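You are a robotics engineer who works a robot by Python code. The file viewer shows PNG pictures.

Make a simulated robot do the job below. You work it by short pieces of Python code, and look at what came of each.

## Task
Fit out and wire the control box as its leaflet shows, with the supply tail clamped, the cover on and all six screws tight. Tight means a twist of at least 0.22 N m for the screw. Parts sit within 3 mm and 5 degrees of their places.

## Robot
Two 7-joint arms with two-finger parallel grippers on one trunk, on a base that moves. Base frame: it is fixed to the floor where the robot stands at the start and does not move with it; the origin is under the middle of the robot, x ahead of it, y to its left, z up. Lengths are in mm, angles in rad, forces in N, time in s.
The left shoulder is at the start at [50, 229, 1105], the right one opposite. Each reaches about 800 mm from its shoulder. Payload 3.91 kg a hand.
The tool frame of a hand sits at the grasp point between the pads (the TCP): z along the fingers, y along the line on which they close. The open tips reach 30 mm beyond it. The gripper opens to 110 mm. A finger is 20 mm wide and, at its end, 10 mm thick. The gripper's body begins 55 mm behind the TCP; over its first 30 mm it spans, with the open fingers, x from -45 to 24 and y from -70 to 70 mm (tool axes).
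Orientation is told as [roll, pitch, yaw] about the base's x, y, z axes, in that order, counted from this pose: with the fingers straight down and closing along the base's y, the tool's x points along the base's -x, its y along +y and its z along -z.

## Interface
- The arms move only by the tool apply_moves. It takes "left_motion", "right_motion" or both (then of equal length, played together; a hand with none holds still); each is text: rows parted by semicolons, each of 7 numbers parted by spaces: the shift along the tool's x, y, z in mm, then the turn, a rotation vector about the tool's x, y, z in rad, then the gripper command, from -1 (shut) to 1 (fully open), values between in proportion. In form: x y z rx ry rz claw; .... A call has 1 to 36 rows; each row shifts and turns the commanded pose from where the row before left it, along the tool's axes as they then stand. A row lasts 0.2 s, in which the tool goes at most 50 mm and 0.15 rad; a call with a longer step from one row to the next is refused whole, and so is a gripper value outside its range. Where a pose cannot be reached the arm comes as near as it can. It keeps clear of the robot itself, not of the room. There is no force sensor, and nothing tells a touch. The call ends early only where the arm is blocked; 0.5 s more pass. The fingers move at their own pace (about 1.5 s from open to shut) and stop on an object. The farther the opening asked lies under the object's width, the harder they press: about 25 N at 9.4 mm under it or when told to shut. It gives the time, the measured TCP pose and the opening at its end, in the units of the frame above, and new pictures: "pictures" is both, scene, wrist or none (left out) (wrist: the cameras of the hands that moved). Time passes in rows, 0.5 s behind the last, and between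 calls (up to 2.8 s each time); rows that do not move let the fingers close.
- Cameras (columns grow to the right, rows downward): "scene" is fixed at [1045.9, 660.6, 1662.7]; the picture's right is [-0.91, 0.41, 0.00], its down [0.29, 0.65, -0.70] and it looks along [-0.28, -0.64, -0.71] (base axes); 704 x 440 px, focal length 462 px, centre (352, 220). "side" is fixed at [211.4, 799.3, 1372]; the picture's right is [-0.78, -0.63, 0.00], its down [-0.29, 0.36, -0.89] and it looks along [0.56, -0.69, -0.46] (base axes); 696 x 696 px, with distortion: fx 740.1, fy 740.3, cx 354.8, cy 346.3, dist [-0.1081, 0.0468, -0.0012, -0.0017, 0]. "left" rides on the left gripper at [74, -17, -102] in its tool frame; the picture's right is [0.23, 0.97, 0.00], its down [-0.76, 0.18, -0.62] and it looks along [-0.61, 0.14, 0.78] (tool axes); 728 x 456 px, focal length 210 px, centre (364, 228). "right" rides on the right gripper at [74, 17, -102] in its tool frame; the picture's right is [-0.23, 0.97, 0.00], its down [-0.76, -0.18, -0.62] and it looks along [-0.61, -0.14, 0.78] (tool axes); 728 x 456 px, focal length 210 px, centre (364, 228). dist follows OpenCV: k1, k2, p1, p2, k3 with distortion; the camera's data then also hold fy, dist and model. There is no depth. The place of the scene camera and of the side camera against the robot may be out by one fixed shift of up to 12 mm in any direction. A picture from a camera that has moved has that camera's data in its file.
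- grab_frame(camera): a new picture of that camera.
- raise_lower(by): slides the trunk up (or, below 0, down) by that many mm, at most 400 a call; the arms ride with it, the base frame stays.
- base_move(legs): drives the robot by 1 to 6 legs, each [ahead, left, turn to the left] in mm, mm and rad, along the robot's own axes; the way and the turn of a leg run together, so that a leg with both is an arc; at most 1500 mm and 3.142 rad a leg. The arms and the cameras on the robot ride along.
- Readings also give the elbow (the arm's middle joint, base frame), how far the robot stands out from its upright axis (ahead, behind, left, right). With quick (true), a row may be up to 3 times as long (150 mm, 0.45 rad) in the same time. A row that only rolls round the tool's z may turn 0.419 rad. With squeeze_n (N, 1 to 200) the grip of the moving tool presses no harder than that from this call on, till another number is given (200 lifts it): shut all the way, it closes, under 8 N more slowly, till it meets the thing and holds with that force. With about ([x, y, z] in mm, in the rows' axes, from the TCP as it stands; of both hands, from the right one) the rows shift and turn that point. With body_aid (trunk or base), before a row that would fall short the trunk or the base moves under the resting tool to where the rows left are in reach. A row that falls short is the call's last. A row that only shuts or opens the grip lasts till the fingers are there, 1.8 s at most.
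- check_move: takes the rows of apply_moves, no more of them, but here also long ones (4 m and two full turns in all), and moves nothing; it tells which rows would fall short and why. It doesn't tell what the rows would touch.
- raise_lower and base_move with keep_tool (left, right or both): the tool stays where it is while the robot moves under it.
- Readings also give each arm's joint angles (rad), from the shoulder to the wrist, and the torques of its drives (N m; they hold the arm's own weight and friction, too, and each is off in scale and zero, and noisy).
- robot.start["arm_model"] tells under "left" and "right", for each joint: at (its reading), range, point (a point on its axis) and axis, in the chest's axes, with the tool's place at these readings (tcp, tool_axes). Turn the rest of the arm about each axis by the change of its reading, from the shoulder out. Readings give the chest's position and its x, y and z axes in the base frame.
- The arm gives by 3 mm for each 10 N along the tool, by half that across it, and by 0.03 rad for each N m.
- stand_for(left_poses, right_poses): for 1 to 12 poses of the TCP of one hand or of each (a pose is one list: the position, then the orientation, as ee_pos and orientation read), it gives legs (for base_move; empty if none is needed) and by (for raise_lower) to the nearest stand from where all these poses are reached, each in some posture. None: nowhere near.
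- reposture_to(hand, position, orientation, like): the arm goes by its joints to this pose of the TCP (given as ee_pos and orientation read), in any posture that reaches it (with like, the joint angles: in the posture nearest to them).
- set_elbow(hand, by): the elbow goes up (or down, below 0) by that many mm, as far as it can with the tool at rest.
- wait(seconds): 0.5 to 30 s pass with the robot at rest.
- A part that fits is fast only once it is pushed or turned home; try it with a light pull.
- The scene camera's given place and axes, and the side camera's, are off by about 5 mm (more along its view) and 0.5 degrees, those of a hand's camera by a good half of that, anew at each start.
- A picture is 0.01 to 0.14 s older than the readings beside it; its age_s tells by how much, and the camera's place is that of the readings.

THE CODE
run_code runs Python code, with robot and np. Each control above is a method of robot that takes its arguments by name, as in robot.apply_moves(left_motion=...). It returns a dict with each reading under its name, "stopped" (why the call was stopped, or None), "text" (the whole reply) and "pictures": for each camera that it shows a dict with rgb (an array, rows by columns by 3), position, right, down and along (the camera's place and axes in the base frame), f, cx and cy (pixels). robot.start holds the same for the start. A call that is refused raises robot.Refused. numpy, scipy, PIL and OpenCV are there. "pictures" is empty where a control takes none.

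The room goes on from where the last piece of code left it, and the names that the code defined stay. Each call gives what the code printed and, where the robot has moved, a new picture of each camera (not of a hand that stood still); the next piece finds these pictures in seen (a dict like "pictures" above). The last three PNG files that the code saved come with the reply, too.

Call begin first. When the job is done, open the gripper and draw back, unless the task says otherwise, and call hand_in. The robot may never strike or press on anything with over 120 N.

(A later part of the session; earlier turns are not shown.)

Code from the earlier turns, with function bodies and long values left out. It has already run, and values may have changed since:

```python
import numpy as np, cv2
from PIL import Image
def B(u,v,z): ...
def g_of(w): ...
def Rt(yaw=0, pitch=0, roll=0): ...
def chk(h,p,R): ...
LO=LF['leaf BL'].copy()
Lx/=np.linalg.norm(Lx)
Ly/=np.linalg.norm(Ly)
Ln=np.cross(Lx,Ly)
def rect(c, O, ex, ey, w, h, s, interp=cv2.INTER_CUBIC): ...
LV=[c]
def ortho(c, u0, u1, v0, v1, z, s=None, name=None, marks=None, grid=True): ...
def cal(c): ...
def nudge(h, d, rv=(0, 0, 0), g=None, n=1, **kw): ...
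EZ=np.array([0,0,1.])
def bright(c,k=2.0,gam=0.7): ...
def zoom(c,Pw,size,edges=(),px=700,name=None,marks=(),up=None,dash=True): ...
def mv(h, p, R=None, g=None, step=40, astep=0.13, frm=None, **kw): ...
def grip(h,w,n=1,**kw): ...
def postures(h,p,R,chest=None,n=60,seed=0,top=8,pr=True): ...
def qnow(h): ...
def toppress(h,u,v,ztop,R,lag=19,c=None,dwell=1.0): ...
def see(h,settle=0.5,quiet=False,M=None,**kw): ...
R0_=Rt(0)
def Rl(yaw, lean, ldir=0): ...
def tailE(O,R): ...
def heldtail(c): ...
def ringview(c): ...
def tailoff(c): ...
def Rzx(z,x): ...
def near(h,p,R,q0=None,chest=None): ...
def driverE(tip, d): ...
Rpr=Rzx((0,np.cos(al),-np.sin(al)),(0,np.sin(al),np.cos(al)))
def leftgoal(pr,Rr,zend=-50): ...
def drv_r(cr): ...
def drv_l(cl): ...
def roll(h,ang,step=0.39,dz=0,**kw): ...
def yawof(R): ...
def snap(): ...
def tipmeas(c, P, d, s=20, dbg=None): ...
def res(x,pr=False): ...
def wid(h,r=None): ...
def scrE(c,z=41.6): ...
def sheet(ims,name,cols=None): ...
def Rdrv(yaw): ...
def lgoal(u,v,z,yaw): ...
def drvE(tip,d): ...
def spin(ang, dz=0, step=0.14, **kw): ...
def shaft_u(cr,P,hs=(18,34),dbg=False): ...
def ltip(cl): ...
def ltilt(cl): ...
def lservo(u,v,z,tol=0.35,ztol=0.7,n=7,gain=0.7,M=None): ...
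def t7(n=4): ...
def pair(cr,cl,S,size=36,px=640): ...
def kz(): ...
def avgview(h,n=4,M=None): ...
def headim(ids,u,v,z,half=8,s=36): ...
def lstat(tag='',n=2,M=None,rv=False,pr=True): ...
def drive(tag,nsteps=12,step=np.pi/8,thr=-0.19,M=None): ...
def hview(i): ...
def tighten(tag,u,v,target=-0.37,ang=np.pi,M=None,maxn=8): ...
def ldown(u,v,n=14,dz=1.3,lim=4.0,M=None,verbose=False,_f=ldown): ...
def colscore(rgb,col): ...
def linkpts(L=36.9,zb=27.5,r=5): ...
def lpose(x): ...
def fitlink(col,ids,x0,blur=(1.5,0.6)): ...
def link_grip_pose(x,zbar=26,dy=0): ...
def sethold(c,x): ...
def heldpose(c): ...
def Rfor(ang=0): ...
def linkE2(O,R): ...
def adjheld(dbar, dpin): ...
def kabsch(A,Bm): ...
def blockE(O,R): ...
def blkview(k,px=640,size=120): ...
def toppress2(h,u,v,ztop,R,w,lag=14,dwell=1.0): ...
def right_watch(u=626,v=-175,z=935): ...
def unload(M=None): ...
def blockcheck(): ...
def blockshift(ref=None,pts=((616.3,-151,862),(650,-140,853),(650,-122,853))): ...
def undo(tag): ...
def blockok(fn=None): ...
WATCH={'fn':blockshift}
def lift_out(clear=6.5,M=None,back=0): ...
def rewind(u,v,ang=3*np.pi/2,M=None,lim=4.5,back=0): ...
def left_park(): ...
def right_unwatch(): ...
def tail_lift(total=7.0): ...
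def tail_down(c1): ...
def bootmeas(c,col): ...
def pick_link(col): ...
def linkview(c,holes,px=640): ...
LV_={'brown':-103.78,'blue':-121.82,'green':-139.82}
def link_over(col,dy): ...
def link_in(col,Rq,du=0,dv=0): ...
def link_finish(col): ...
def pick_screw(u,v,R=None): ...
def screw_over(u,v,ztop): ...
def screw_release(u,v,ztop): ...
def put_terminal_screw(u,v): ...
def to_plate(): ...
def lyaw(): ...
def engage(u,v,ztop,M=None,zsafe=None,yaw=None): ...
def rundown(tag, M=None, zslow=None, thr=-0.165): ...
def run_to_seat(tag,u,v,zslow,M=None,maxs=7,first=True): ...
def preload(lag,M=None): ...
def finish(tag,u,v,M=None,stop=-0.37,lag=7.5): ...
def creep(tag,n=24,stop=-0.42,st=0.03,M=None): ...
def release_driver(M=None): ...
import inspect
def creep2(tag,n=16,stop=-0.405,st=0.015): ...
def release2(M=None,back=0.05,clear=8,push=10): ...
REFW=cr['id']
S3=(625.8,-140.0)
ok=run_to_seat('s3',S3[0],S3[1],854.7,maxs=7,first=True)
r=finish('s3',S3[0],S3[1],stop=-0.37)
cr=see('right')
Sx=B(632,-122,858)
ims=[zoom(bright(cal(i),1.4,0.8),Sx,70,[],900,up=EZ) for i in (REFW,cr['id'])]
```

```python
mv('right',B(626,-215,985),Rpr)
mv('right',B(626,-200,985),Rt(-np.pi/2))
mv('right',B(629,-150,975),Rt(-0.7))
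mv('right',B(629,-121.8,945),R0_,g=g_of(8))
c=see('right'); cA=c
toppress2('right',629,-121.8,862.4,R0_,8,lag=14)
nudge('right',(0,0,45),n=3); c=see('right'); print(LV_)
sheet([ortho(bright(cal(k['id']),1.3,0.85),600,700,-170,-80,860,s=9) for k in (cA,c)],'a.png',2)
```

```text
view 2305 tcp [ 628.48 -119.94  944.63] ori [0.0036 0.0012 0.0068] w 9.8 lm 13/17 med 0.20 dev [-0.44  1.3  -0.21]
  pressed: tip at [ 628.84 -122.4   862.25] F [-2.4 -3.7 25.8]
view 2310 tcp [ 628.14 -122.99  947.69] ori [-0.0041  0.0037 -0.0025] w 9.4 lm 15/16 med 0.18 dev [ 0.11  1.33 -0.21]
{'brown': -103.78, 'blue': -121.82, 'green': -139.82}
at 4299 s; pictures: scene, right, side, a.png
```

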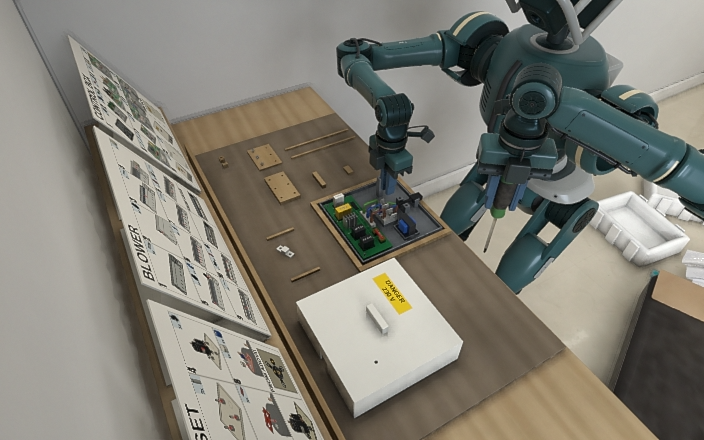

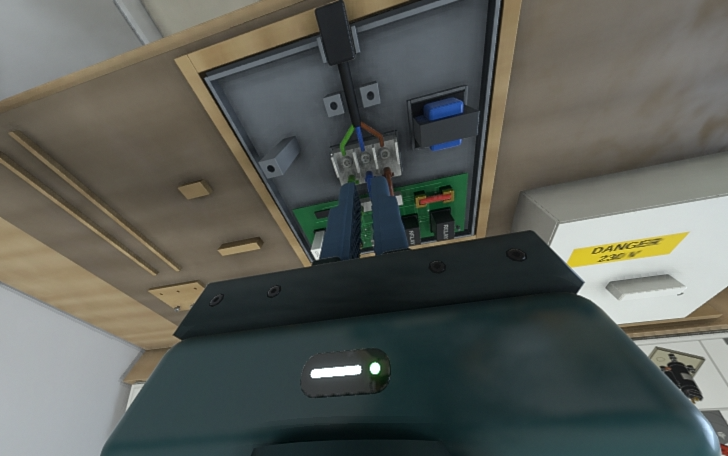

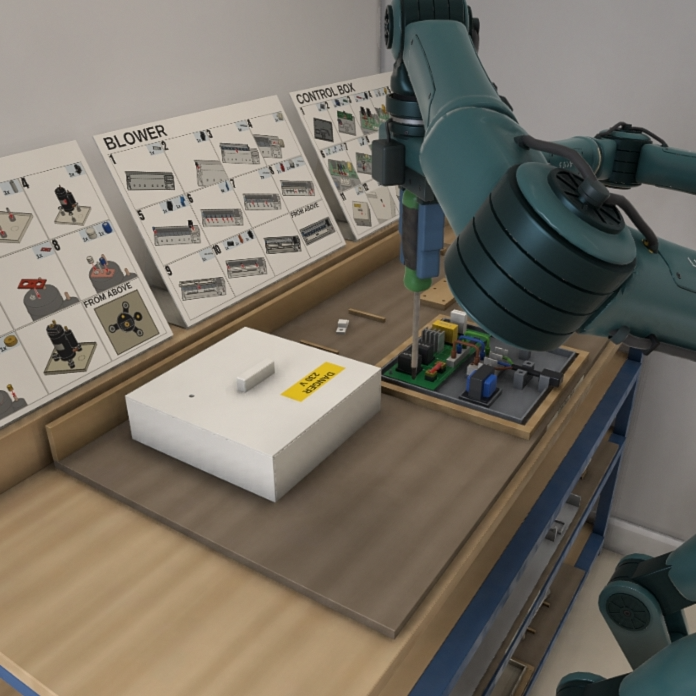

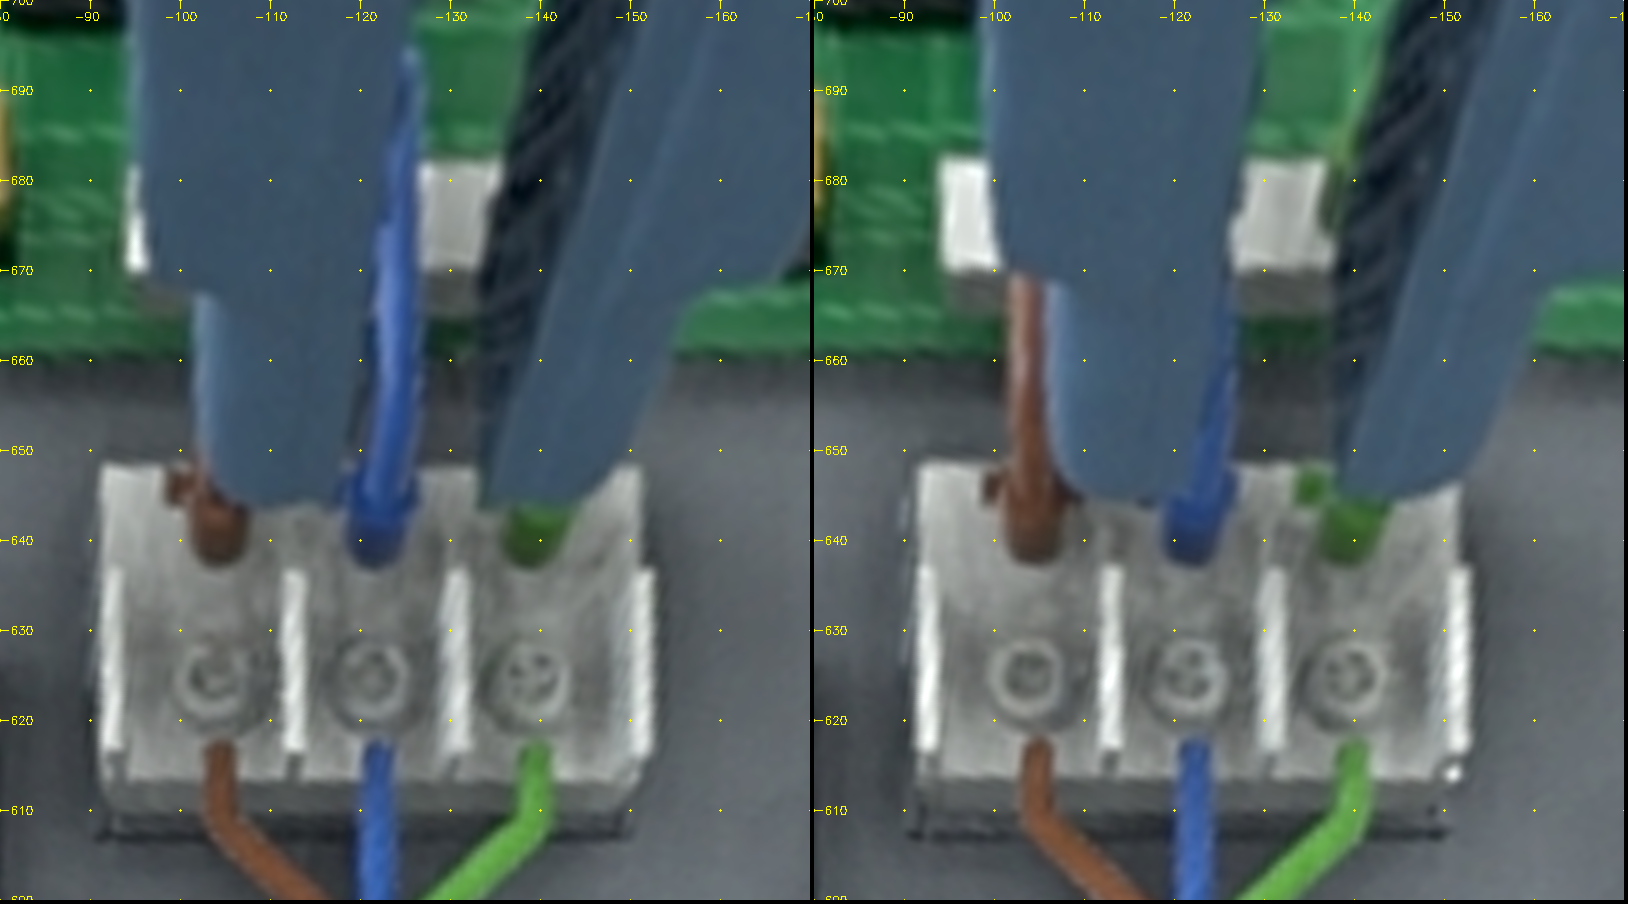

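```python
grip('right',0)
for col in ['brown','blue','green']:
    mv('right',B(662.27,LV_[col],935),R0_)
    toppress('right',662.27,LV_[col],882.0,R0_,lag=14)
    nudge('right',(0,0,10),n=2)
mv('right',B(700,-122,1000),R0_,g=g_of(90))
c1=see('right')
mv('right',B(760,-122,1000),R0_)
c2=see('right')
sheet([ortho(bright(cal(c2['id']),1.3,0.85),530,770,-240,-5,850,s=5)],'a.png',1)
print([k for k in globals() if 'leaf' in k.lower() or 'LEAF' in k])
import os; print(os.getcwd(),sorted(os.listdir('.'))[:80])
```

```text
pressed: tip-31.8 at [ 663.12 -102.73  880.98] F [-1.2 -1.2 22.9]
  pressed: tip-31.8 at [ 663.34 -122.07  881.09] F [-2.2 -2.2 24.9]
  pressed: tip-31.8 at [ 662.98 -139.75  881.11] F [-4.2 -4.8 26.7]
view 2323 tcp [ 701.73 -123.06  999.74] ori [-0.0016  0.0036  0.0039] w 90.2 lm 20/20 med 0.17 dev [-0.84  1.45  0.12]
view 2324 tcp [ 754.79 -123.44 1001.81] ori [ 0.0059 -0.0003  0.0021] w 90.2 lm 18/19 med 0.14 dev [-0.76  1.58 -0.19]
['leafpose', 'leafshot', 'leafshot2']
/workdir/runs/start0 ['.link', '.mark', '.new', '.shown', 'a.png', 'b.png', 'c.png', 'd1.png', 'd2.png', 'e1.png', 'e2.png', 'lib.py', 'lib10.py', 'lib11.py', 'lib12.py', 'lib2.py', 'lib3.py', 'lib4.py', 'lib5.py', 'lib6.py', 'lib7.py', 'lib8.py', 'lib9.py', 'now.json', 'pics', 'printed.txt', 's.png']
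at 4333 s; pictures: scene, right, side, a.png
```

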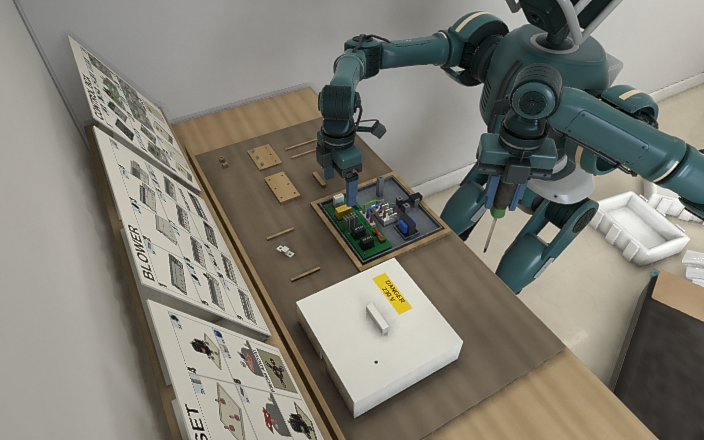

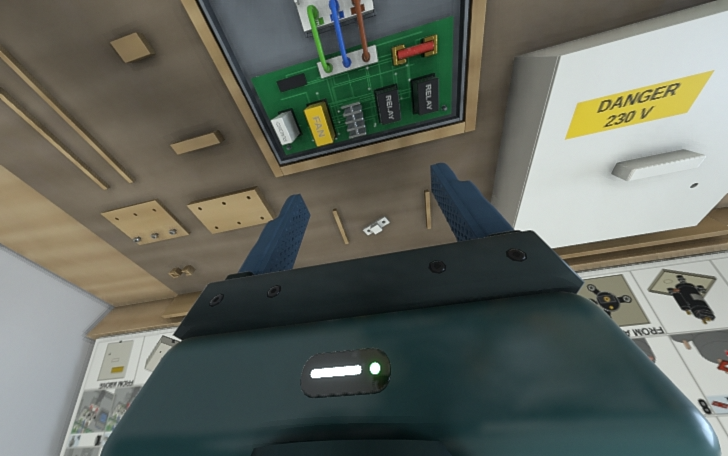

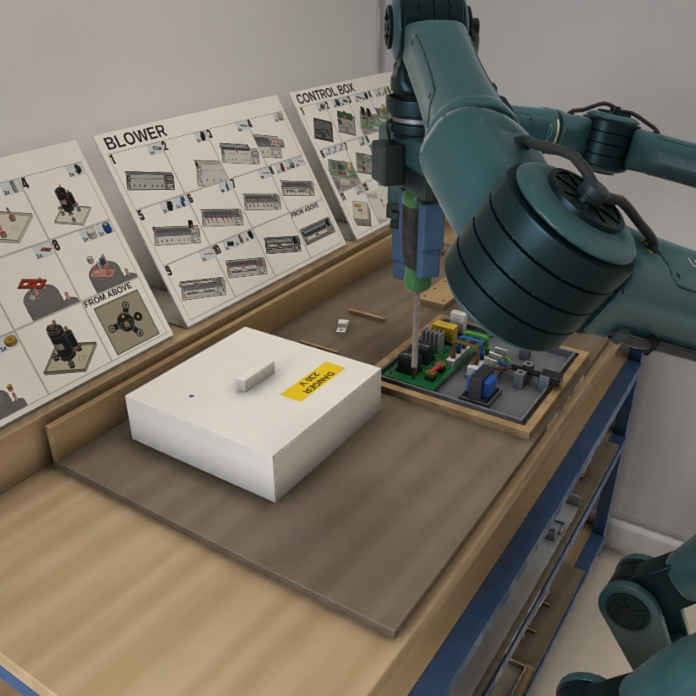

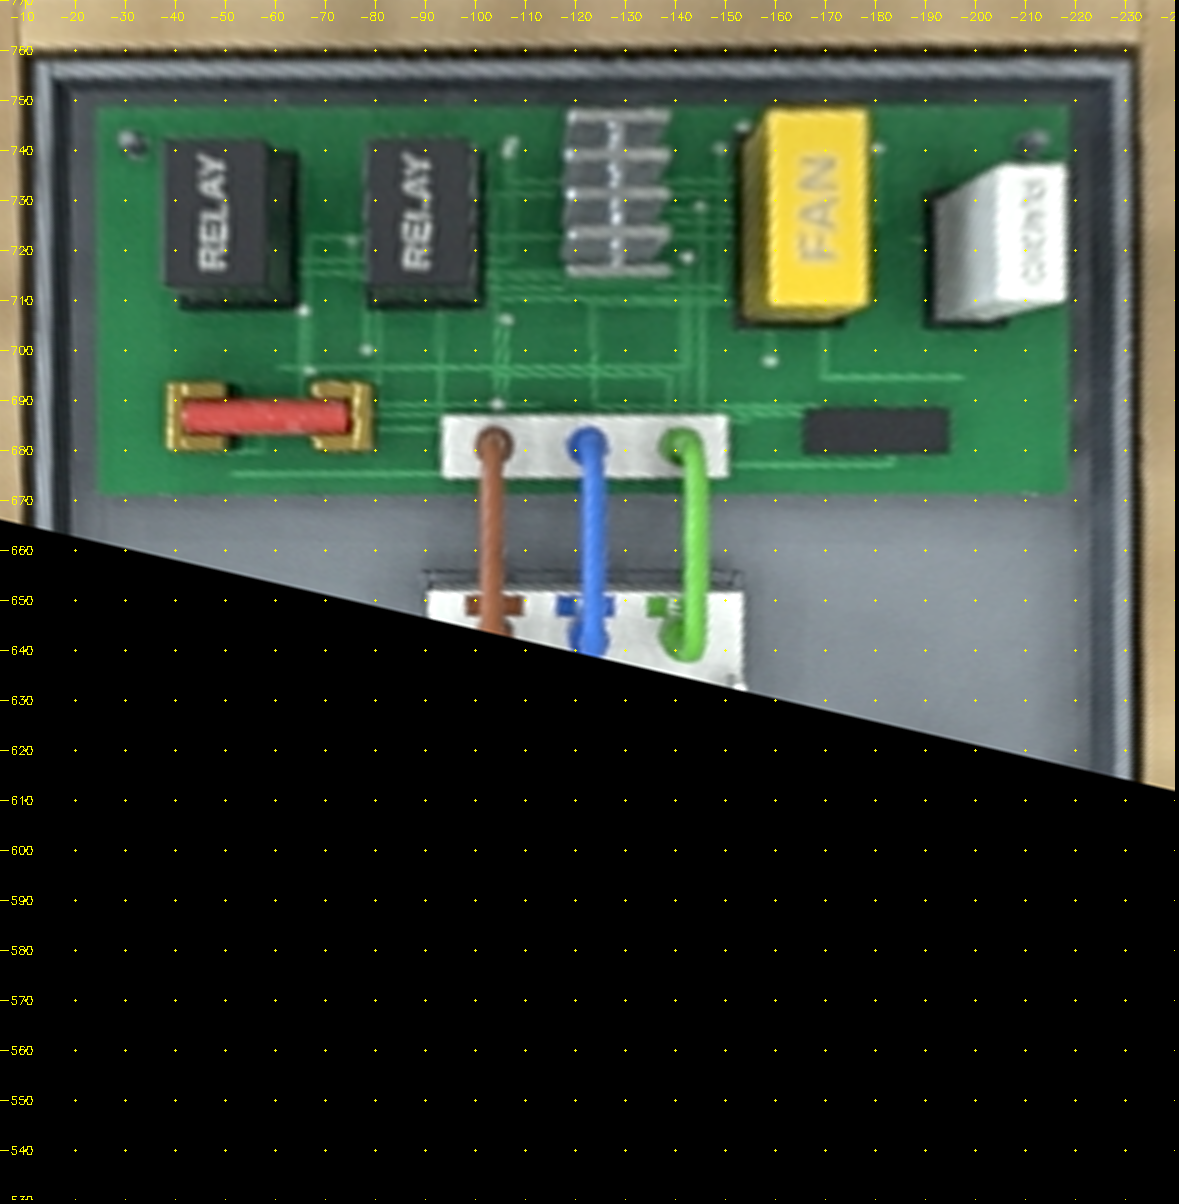

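```python
print(len(LV))
for i,c in enumerate(LV):
    d=c['position']-LO; print(i,np.round([d@Lx,d@Ly,d@Ln],0))
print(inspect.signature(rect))
```

```text
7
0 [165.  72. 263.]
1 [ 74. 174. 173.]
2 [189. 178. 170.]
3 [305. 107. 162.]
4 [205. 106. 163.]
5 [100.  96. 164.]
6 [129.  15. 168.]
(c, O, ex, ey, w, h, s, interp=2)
at 4333 s; pictures: none, as the robot has not moved
```

```python
Image.fromarray(rect(LV[0],LO+Ly*280+Lx*(-10),Lx,-Ly,400,300,4.5)).save('a.png')
Image.fromarray(rect(LV[6],LO+Ly*90+Lx*(-10),Lx,-Ly,240,110,8)).save('b.png')
Image.fromarray(rect(LV[3],LO+Ly*170+Lx*(170),Lx,-Ly,230,190,8)).save('c.png')
```

```text
at 4333 s; pictures: a.png, b.png, c.png
```

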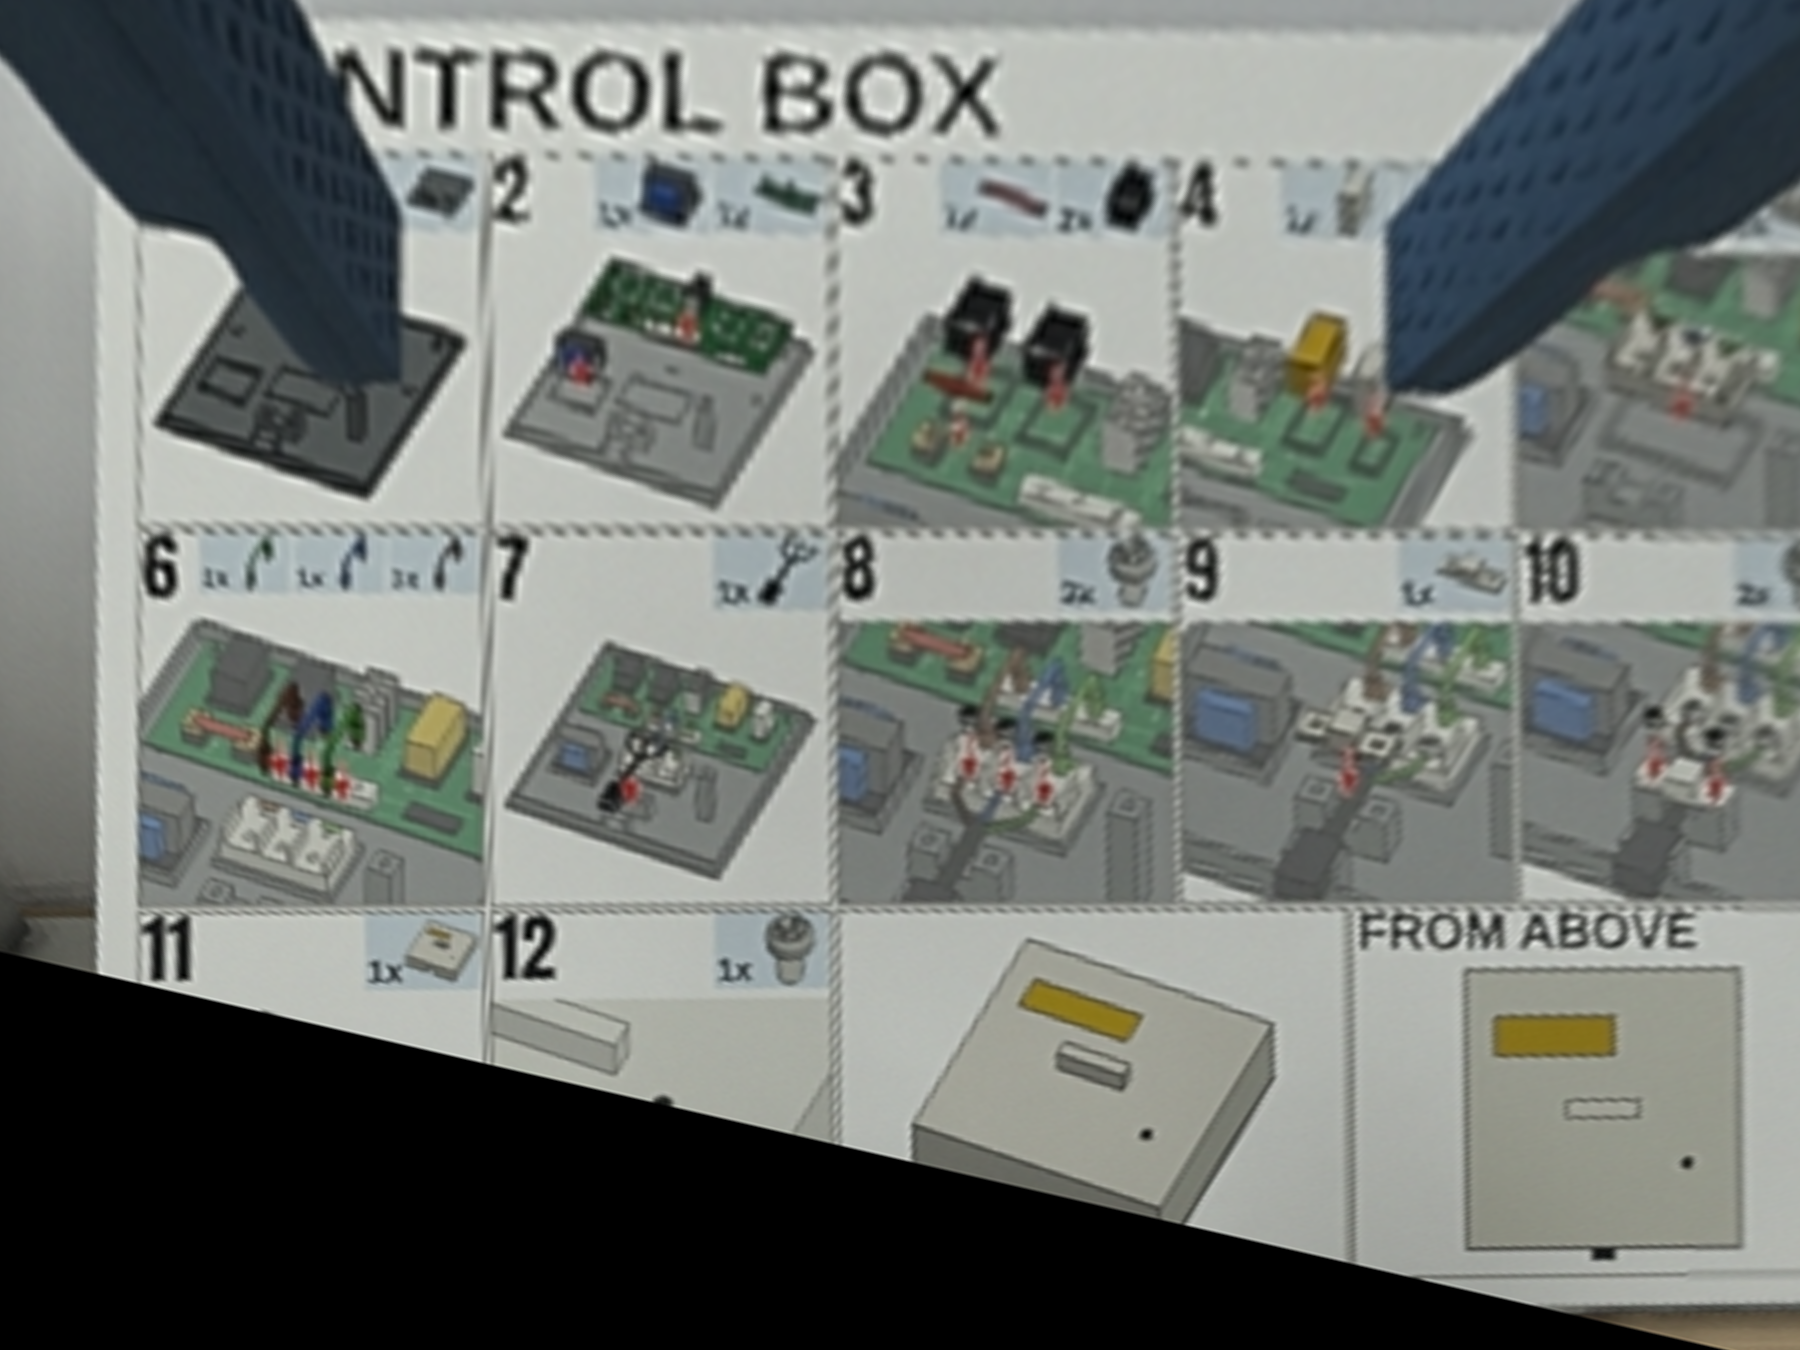

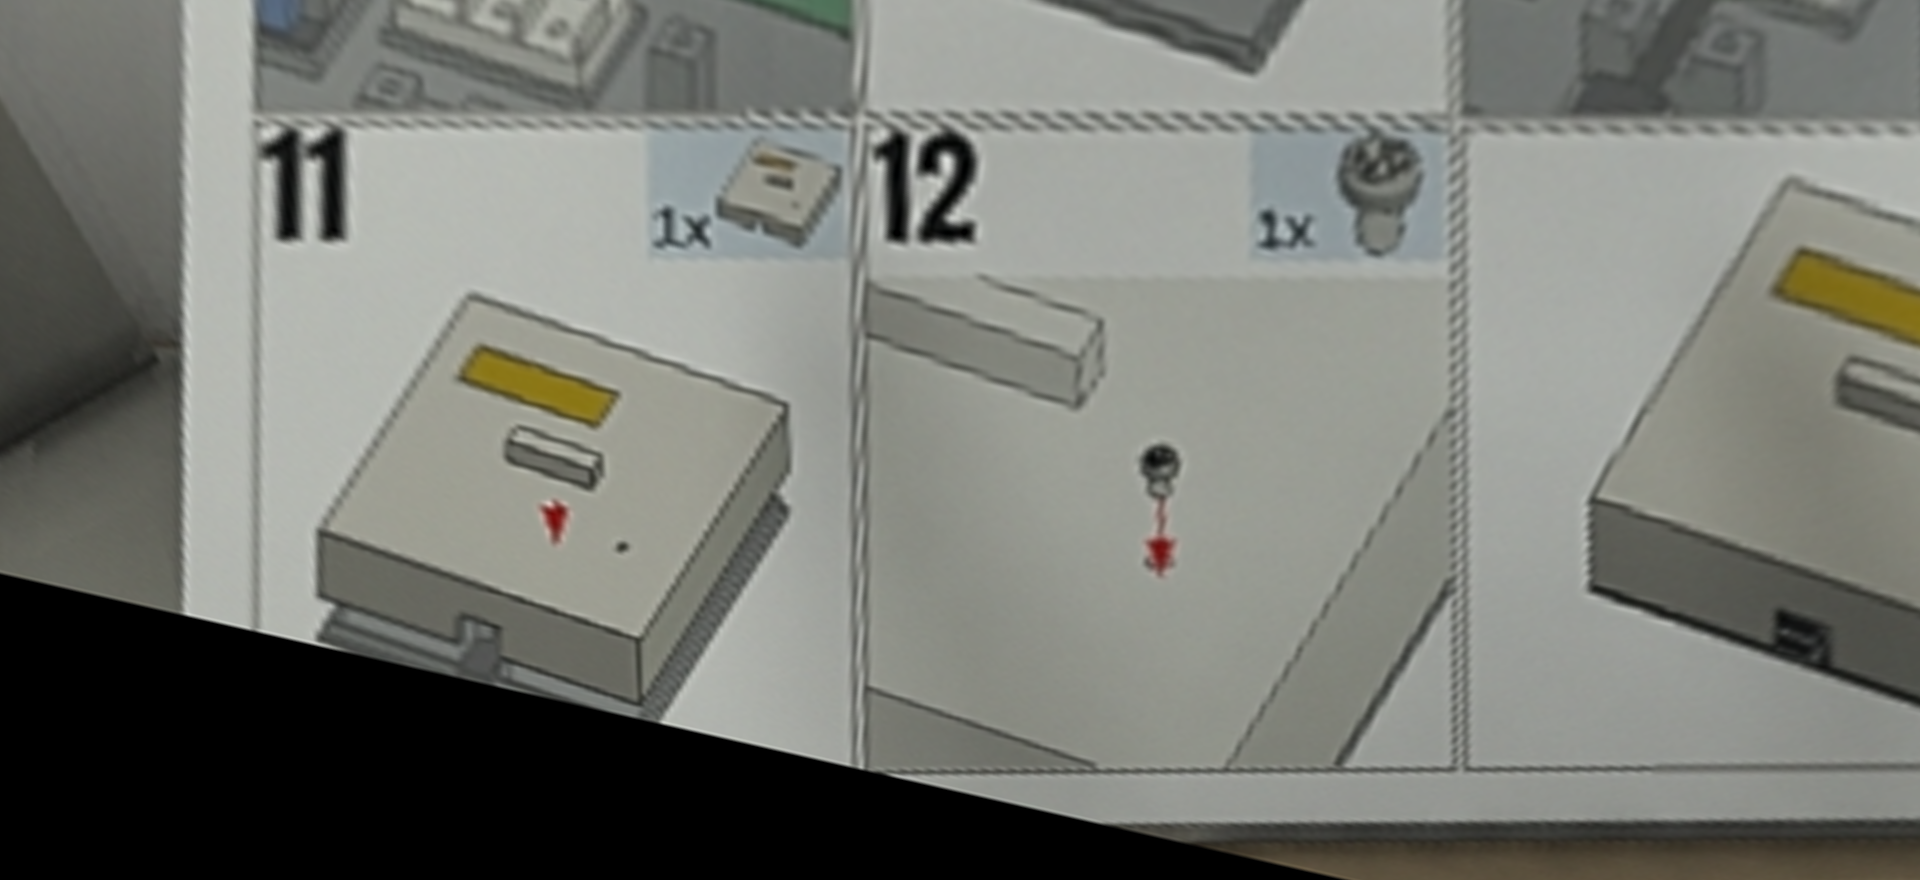

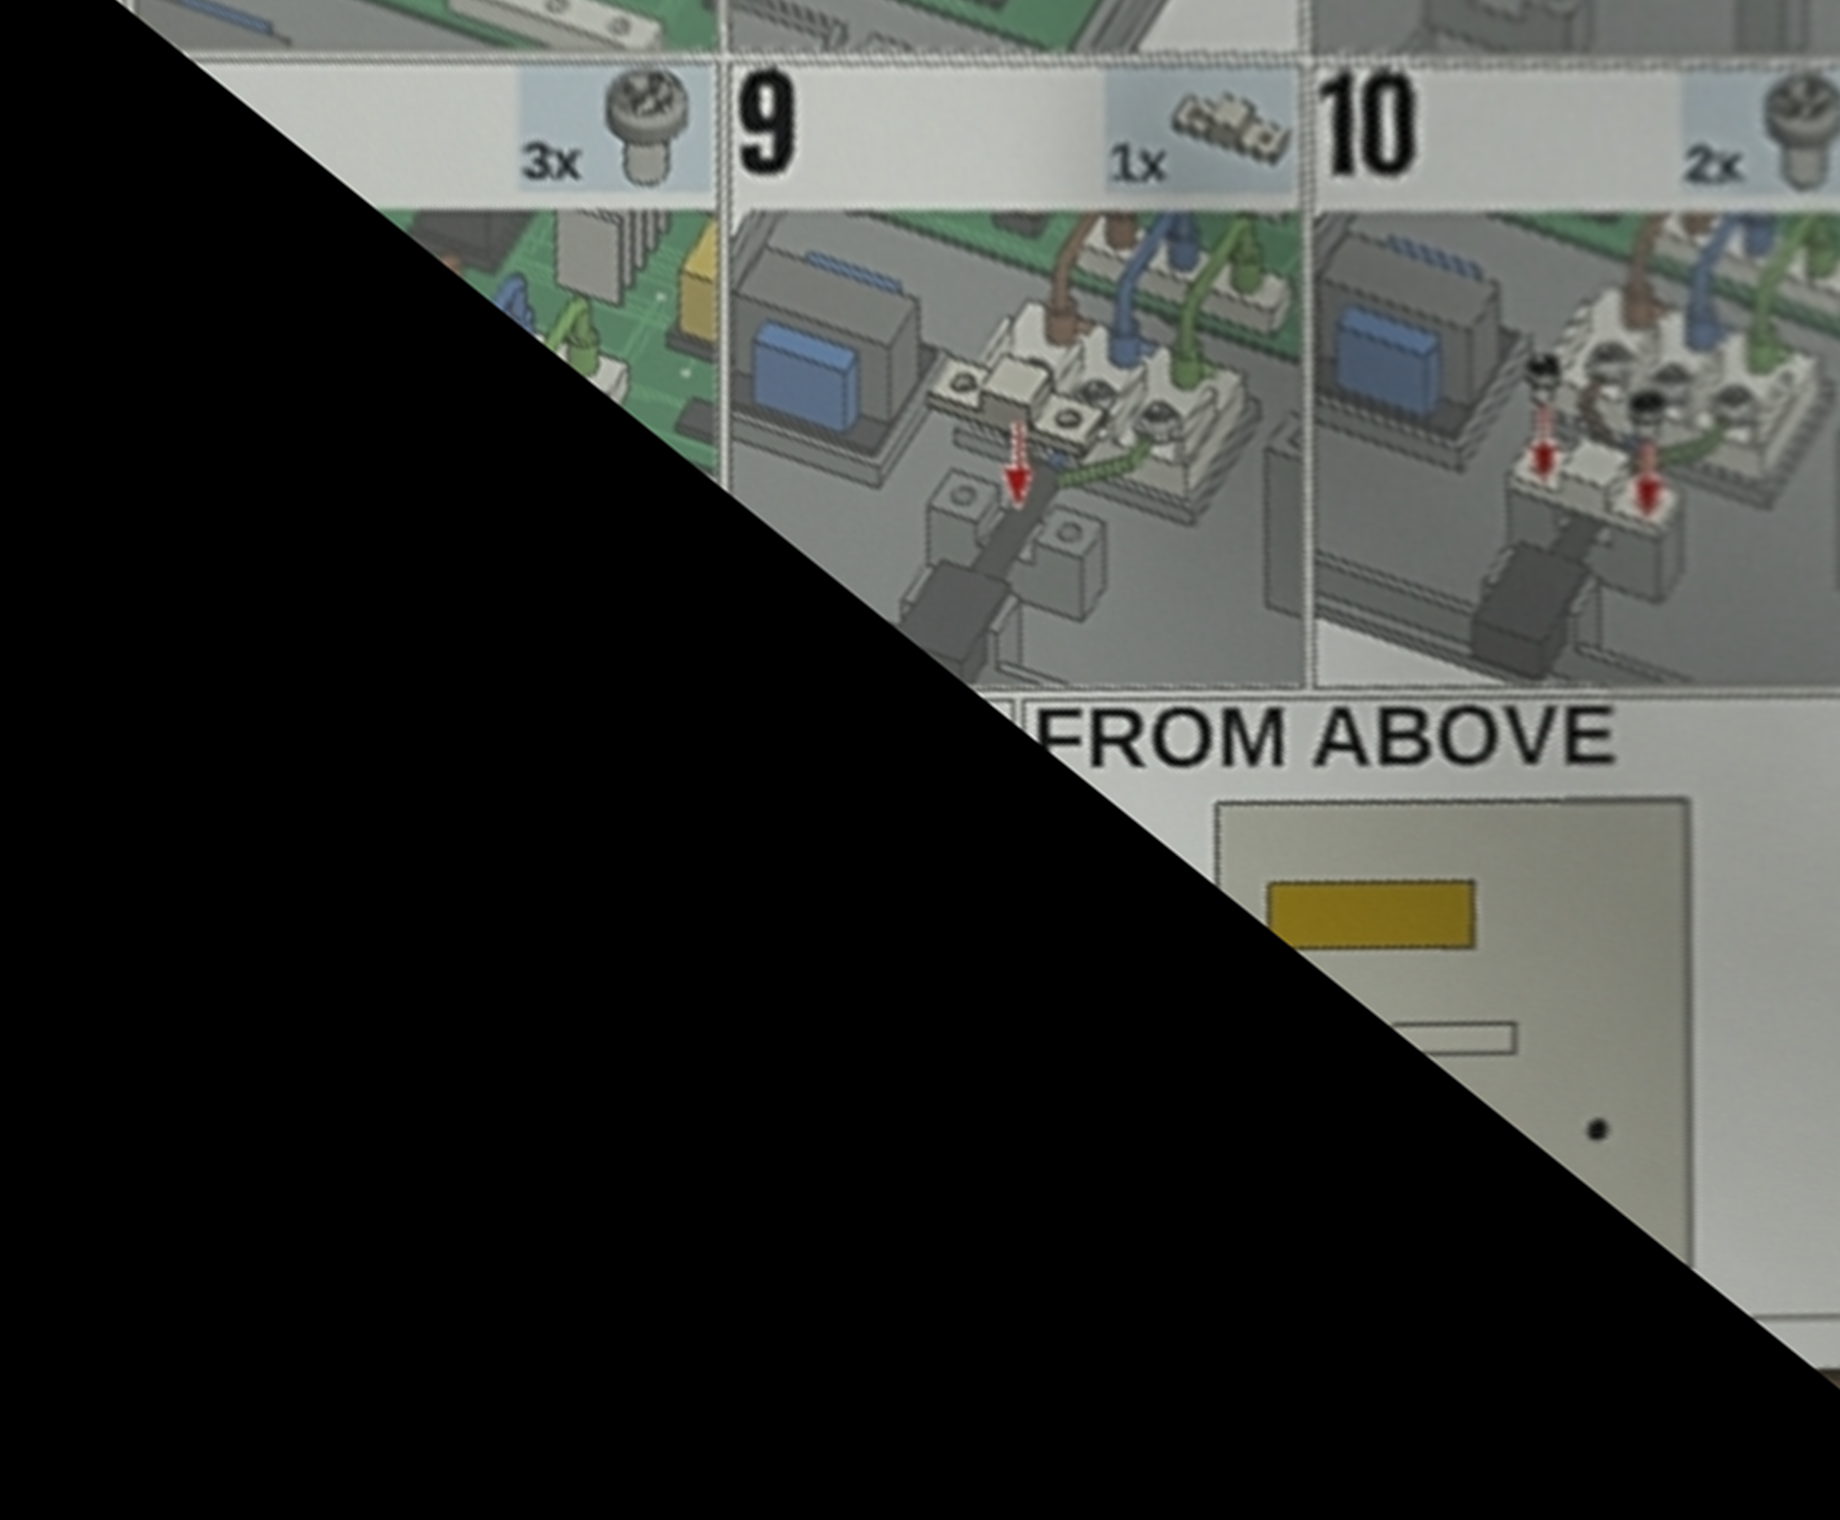

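```python
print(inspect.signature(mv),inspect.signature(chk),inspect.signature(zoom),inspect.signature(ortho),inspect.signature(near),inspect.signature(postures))
for lean in (0.15,0.2,0.25,0.3,0.35):
    R=Rl(0.3,lean,0.3)
    p=B(896,-128,836)-R@np.array([0,0,31.])
    t=chk('right',p,R); t=t['text'] if isinstance(t,dict) else t
    print(lean,str(t)[:160])
sheet([ortho(bright(cal(c2['id']),1.2,0.85),850,940,-190,-70,836,s=9)],'a.png',1)
```

```text
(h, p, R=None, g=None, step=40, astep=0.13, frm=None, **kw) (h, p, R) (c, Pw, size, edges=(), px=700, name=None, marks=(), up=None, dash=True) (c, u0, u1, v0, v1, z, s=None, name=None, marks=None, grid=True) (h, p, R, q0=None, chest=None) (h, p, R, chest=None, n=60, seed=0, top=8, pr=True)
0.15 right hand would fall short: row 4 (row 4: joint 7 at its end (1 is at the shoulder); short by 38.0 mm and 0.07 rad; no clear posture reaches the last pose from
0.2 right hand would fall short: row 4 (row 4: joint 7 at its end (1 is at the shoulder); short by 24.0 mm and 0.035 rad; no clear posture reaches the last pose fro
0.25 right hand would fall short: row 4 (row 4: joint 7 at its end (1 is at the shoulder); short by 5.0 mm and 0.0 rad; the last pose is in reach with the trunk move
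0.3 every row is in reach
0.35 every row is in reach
at 4333 s; pictures: scene, side, a.png
```

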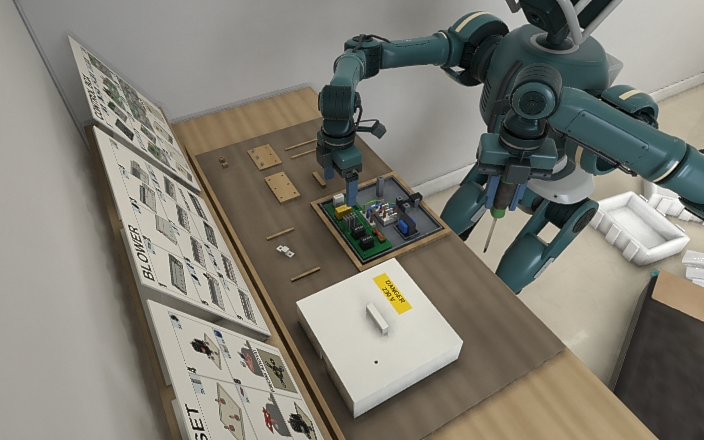

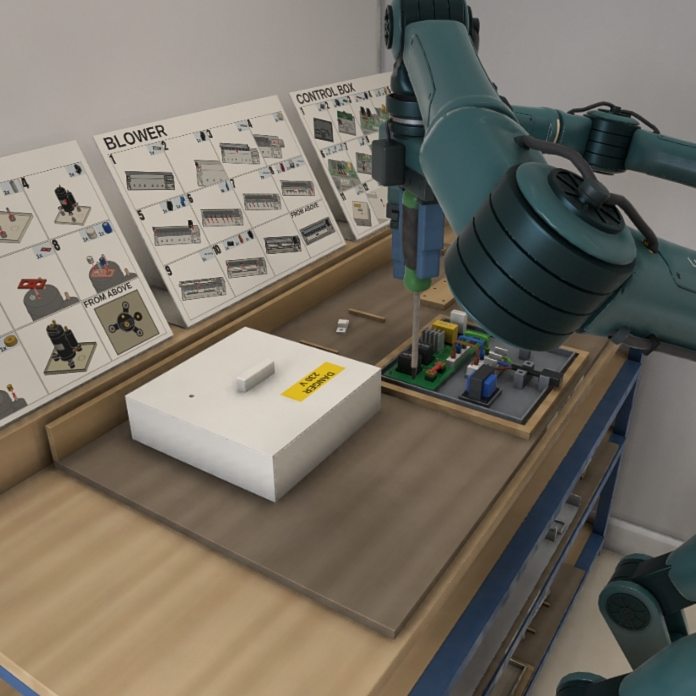

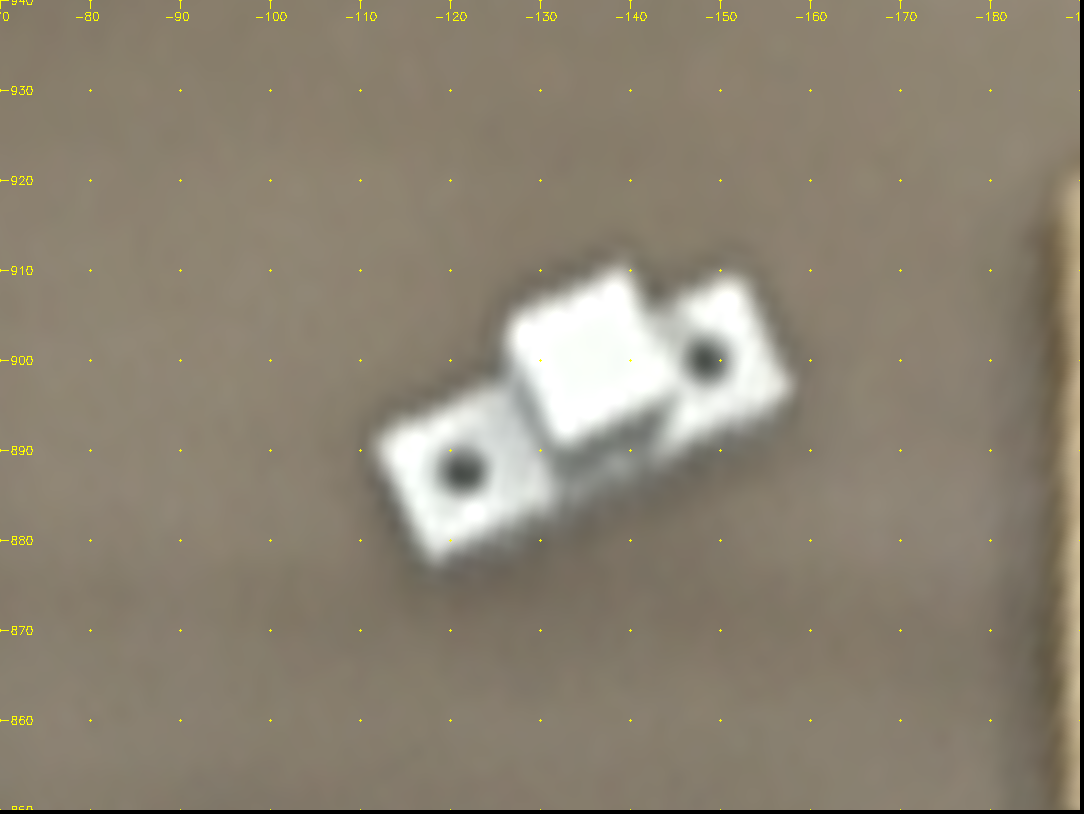

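```python
def ok_(h,p,R):
    t=chk(h,p,R); t=t['text'] if isinstance(t,dict) else t
    return t[:230]
for lean in (0.3,0.35,0.4):
    R=Rl(0.426,lean,0.426)
    for z in (838,900):
        p=B(894,-135,z)-R@np.array([0,0,31.]); print(lean,z,ok_('right',p,R))
print(qnow('right').round(2), [ (np.round(j['range'],2)) for j in robot.start['arm_model']['right']['joints']] if 'joints' in robot.start['arm_model']['right'] else robot.start['arm_model']['right'].keys())
```

```text
0.3 838 every row is in reach
0.3 900 every row is in reach
0.35 838 every row is in reach
0.35 900 every row is in reach
0.4 838 every row is in reach
0.4 900 every row is in reach
[ 1.65  0.18 -1.42  1.12 -1.57  1.75 -2.19] dict_keys(['at', 'range', 'point', 'axis', 'slides', 'tcp', 'tool_axes'])
at 4333 s; pictures: scene, side
```

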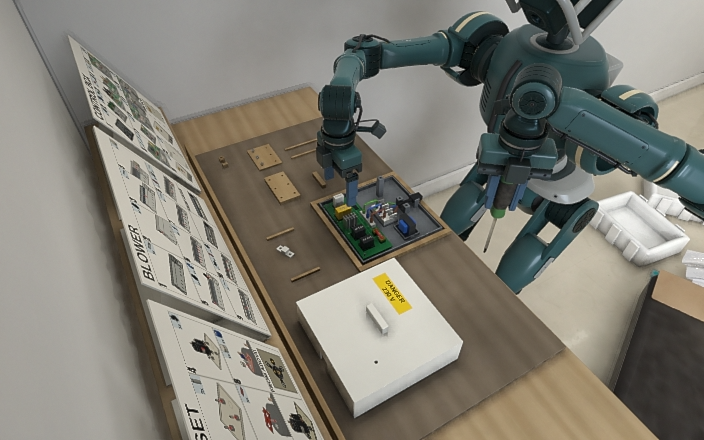

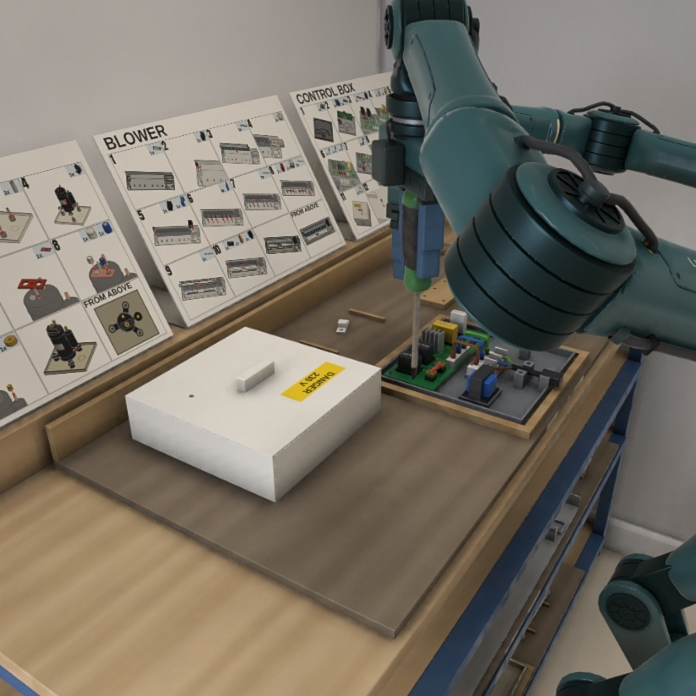

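```python
Rc=Rl(0.426,0.32,0.426)
def tipto(u,v,z,R,h='right',**kw): return mv(h,B(u,v,z)-R@np.array([0,0,31.]),R,**kw)
mv('right',B(770,-150,985),Rl(0.2,0.2,0.2),g=g_of(62))
tipto(840,-160,915,Rc); va=see('right')
tipto(885,-170,890,Rc); vb=see('right')
tipto(890,-110,890,Rc); vc=see('right')
tipto(894,-135,865,Rc); vd=see('right')
sheet([ortho(bright(cal(k['id']),1.0,1.0),870,920,-170,-100,835,s=12) for k in (va,vb,vc,vd)],'a.png',2)
```

```text
(no landmarks)
view 2325 tcp [ 827.72 -164.47  942.87] ori [-0.004  -0.3222  0.4262] w 62.1 
   (no landmarks)
view 2326 tcp [ 876.44 -174.89  921.87] ori [ 0.0038 -0.3184  0.4212] w 62.1 
   (no landmarks)
view 2327 tcp [ 881.84 -115.46  918.63] ori [-0.002  -0.3235  0.4324] w 62.1 
   (no landmarks)
view 2328 tcp [ 884.71 -137.81  893.33] ori [ 0.007  -0.3182  0.4203] w 62.1
at 4342 s; pictures: scene, right, side, a.png
```

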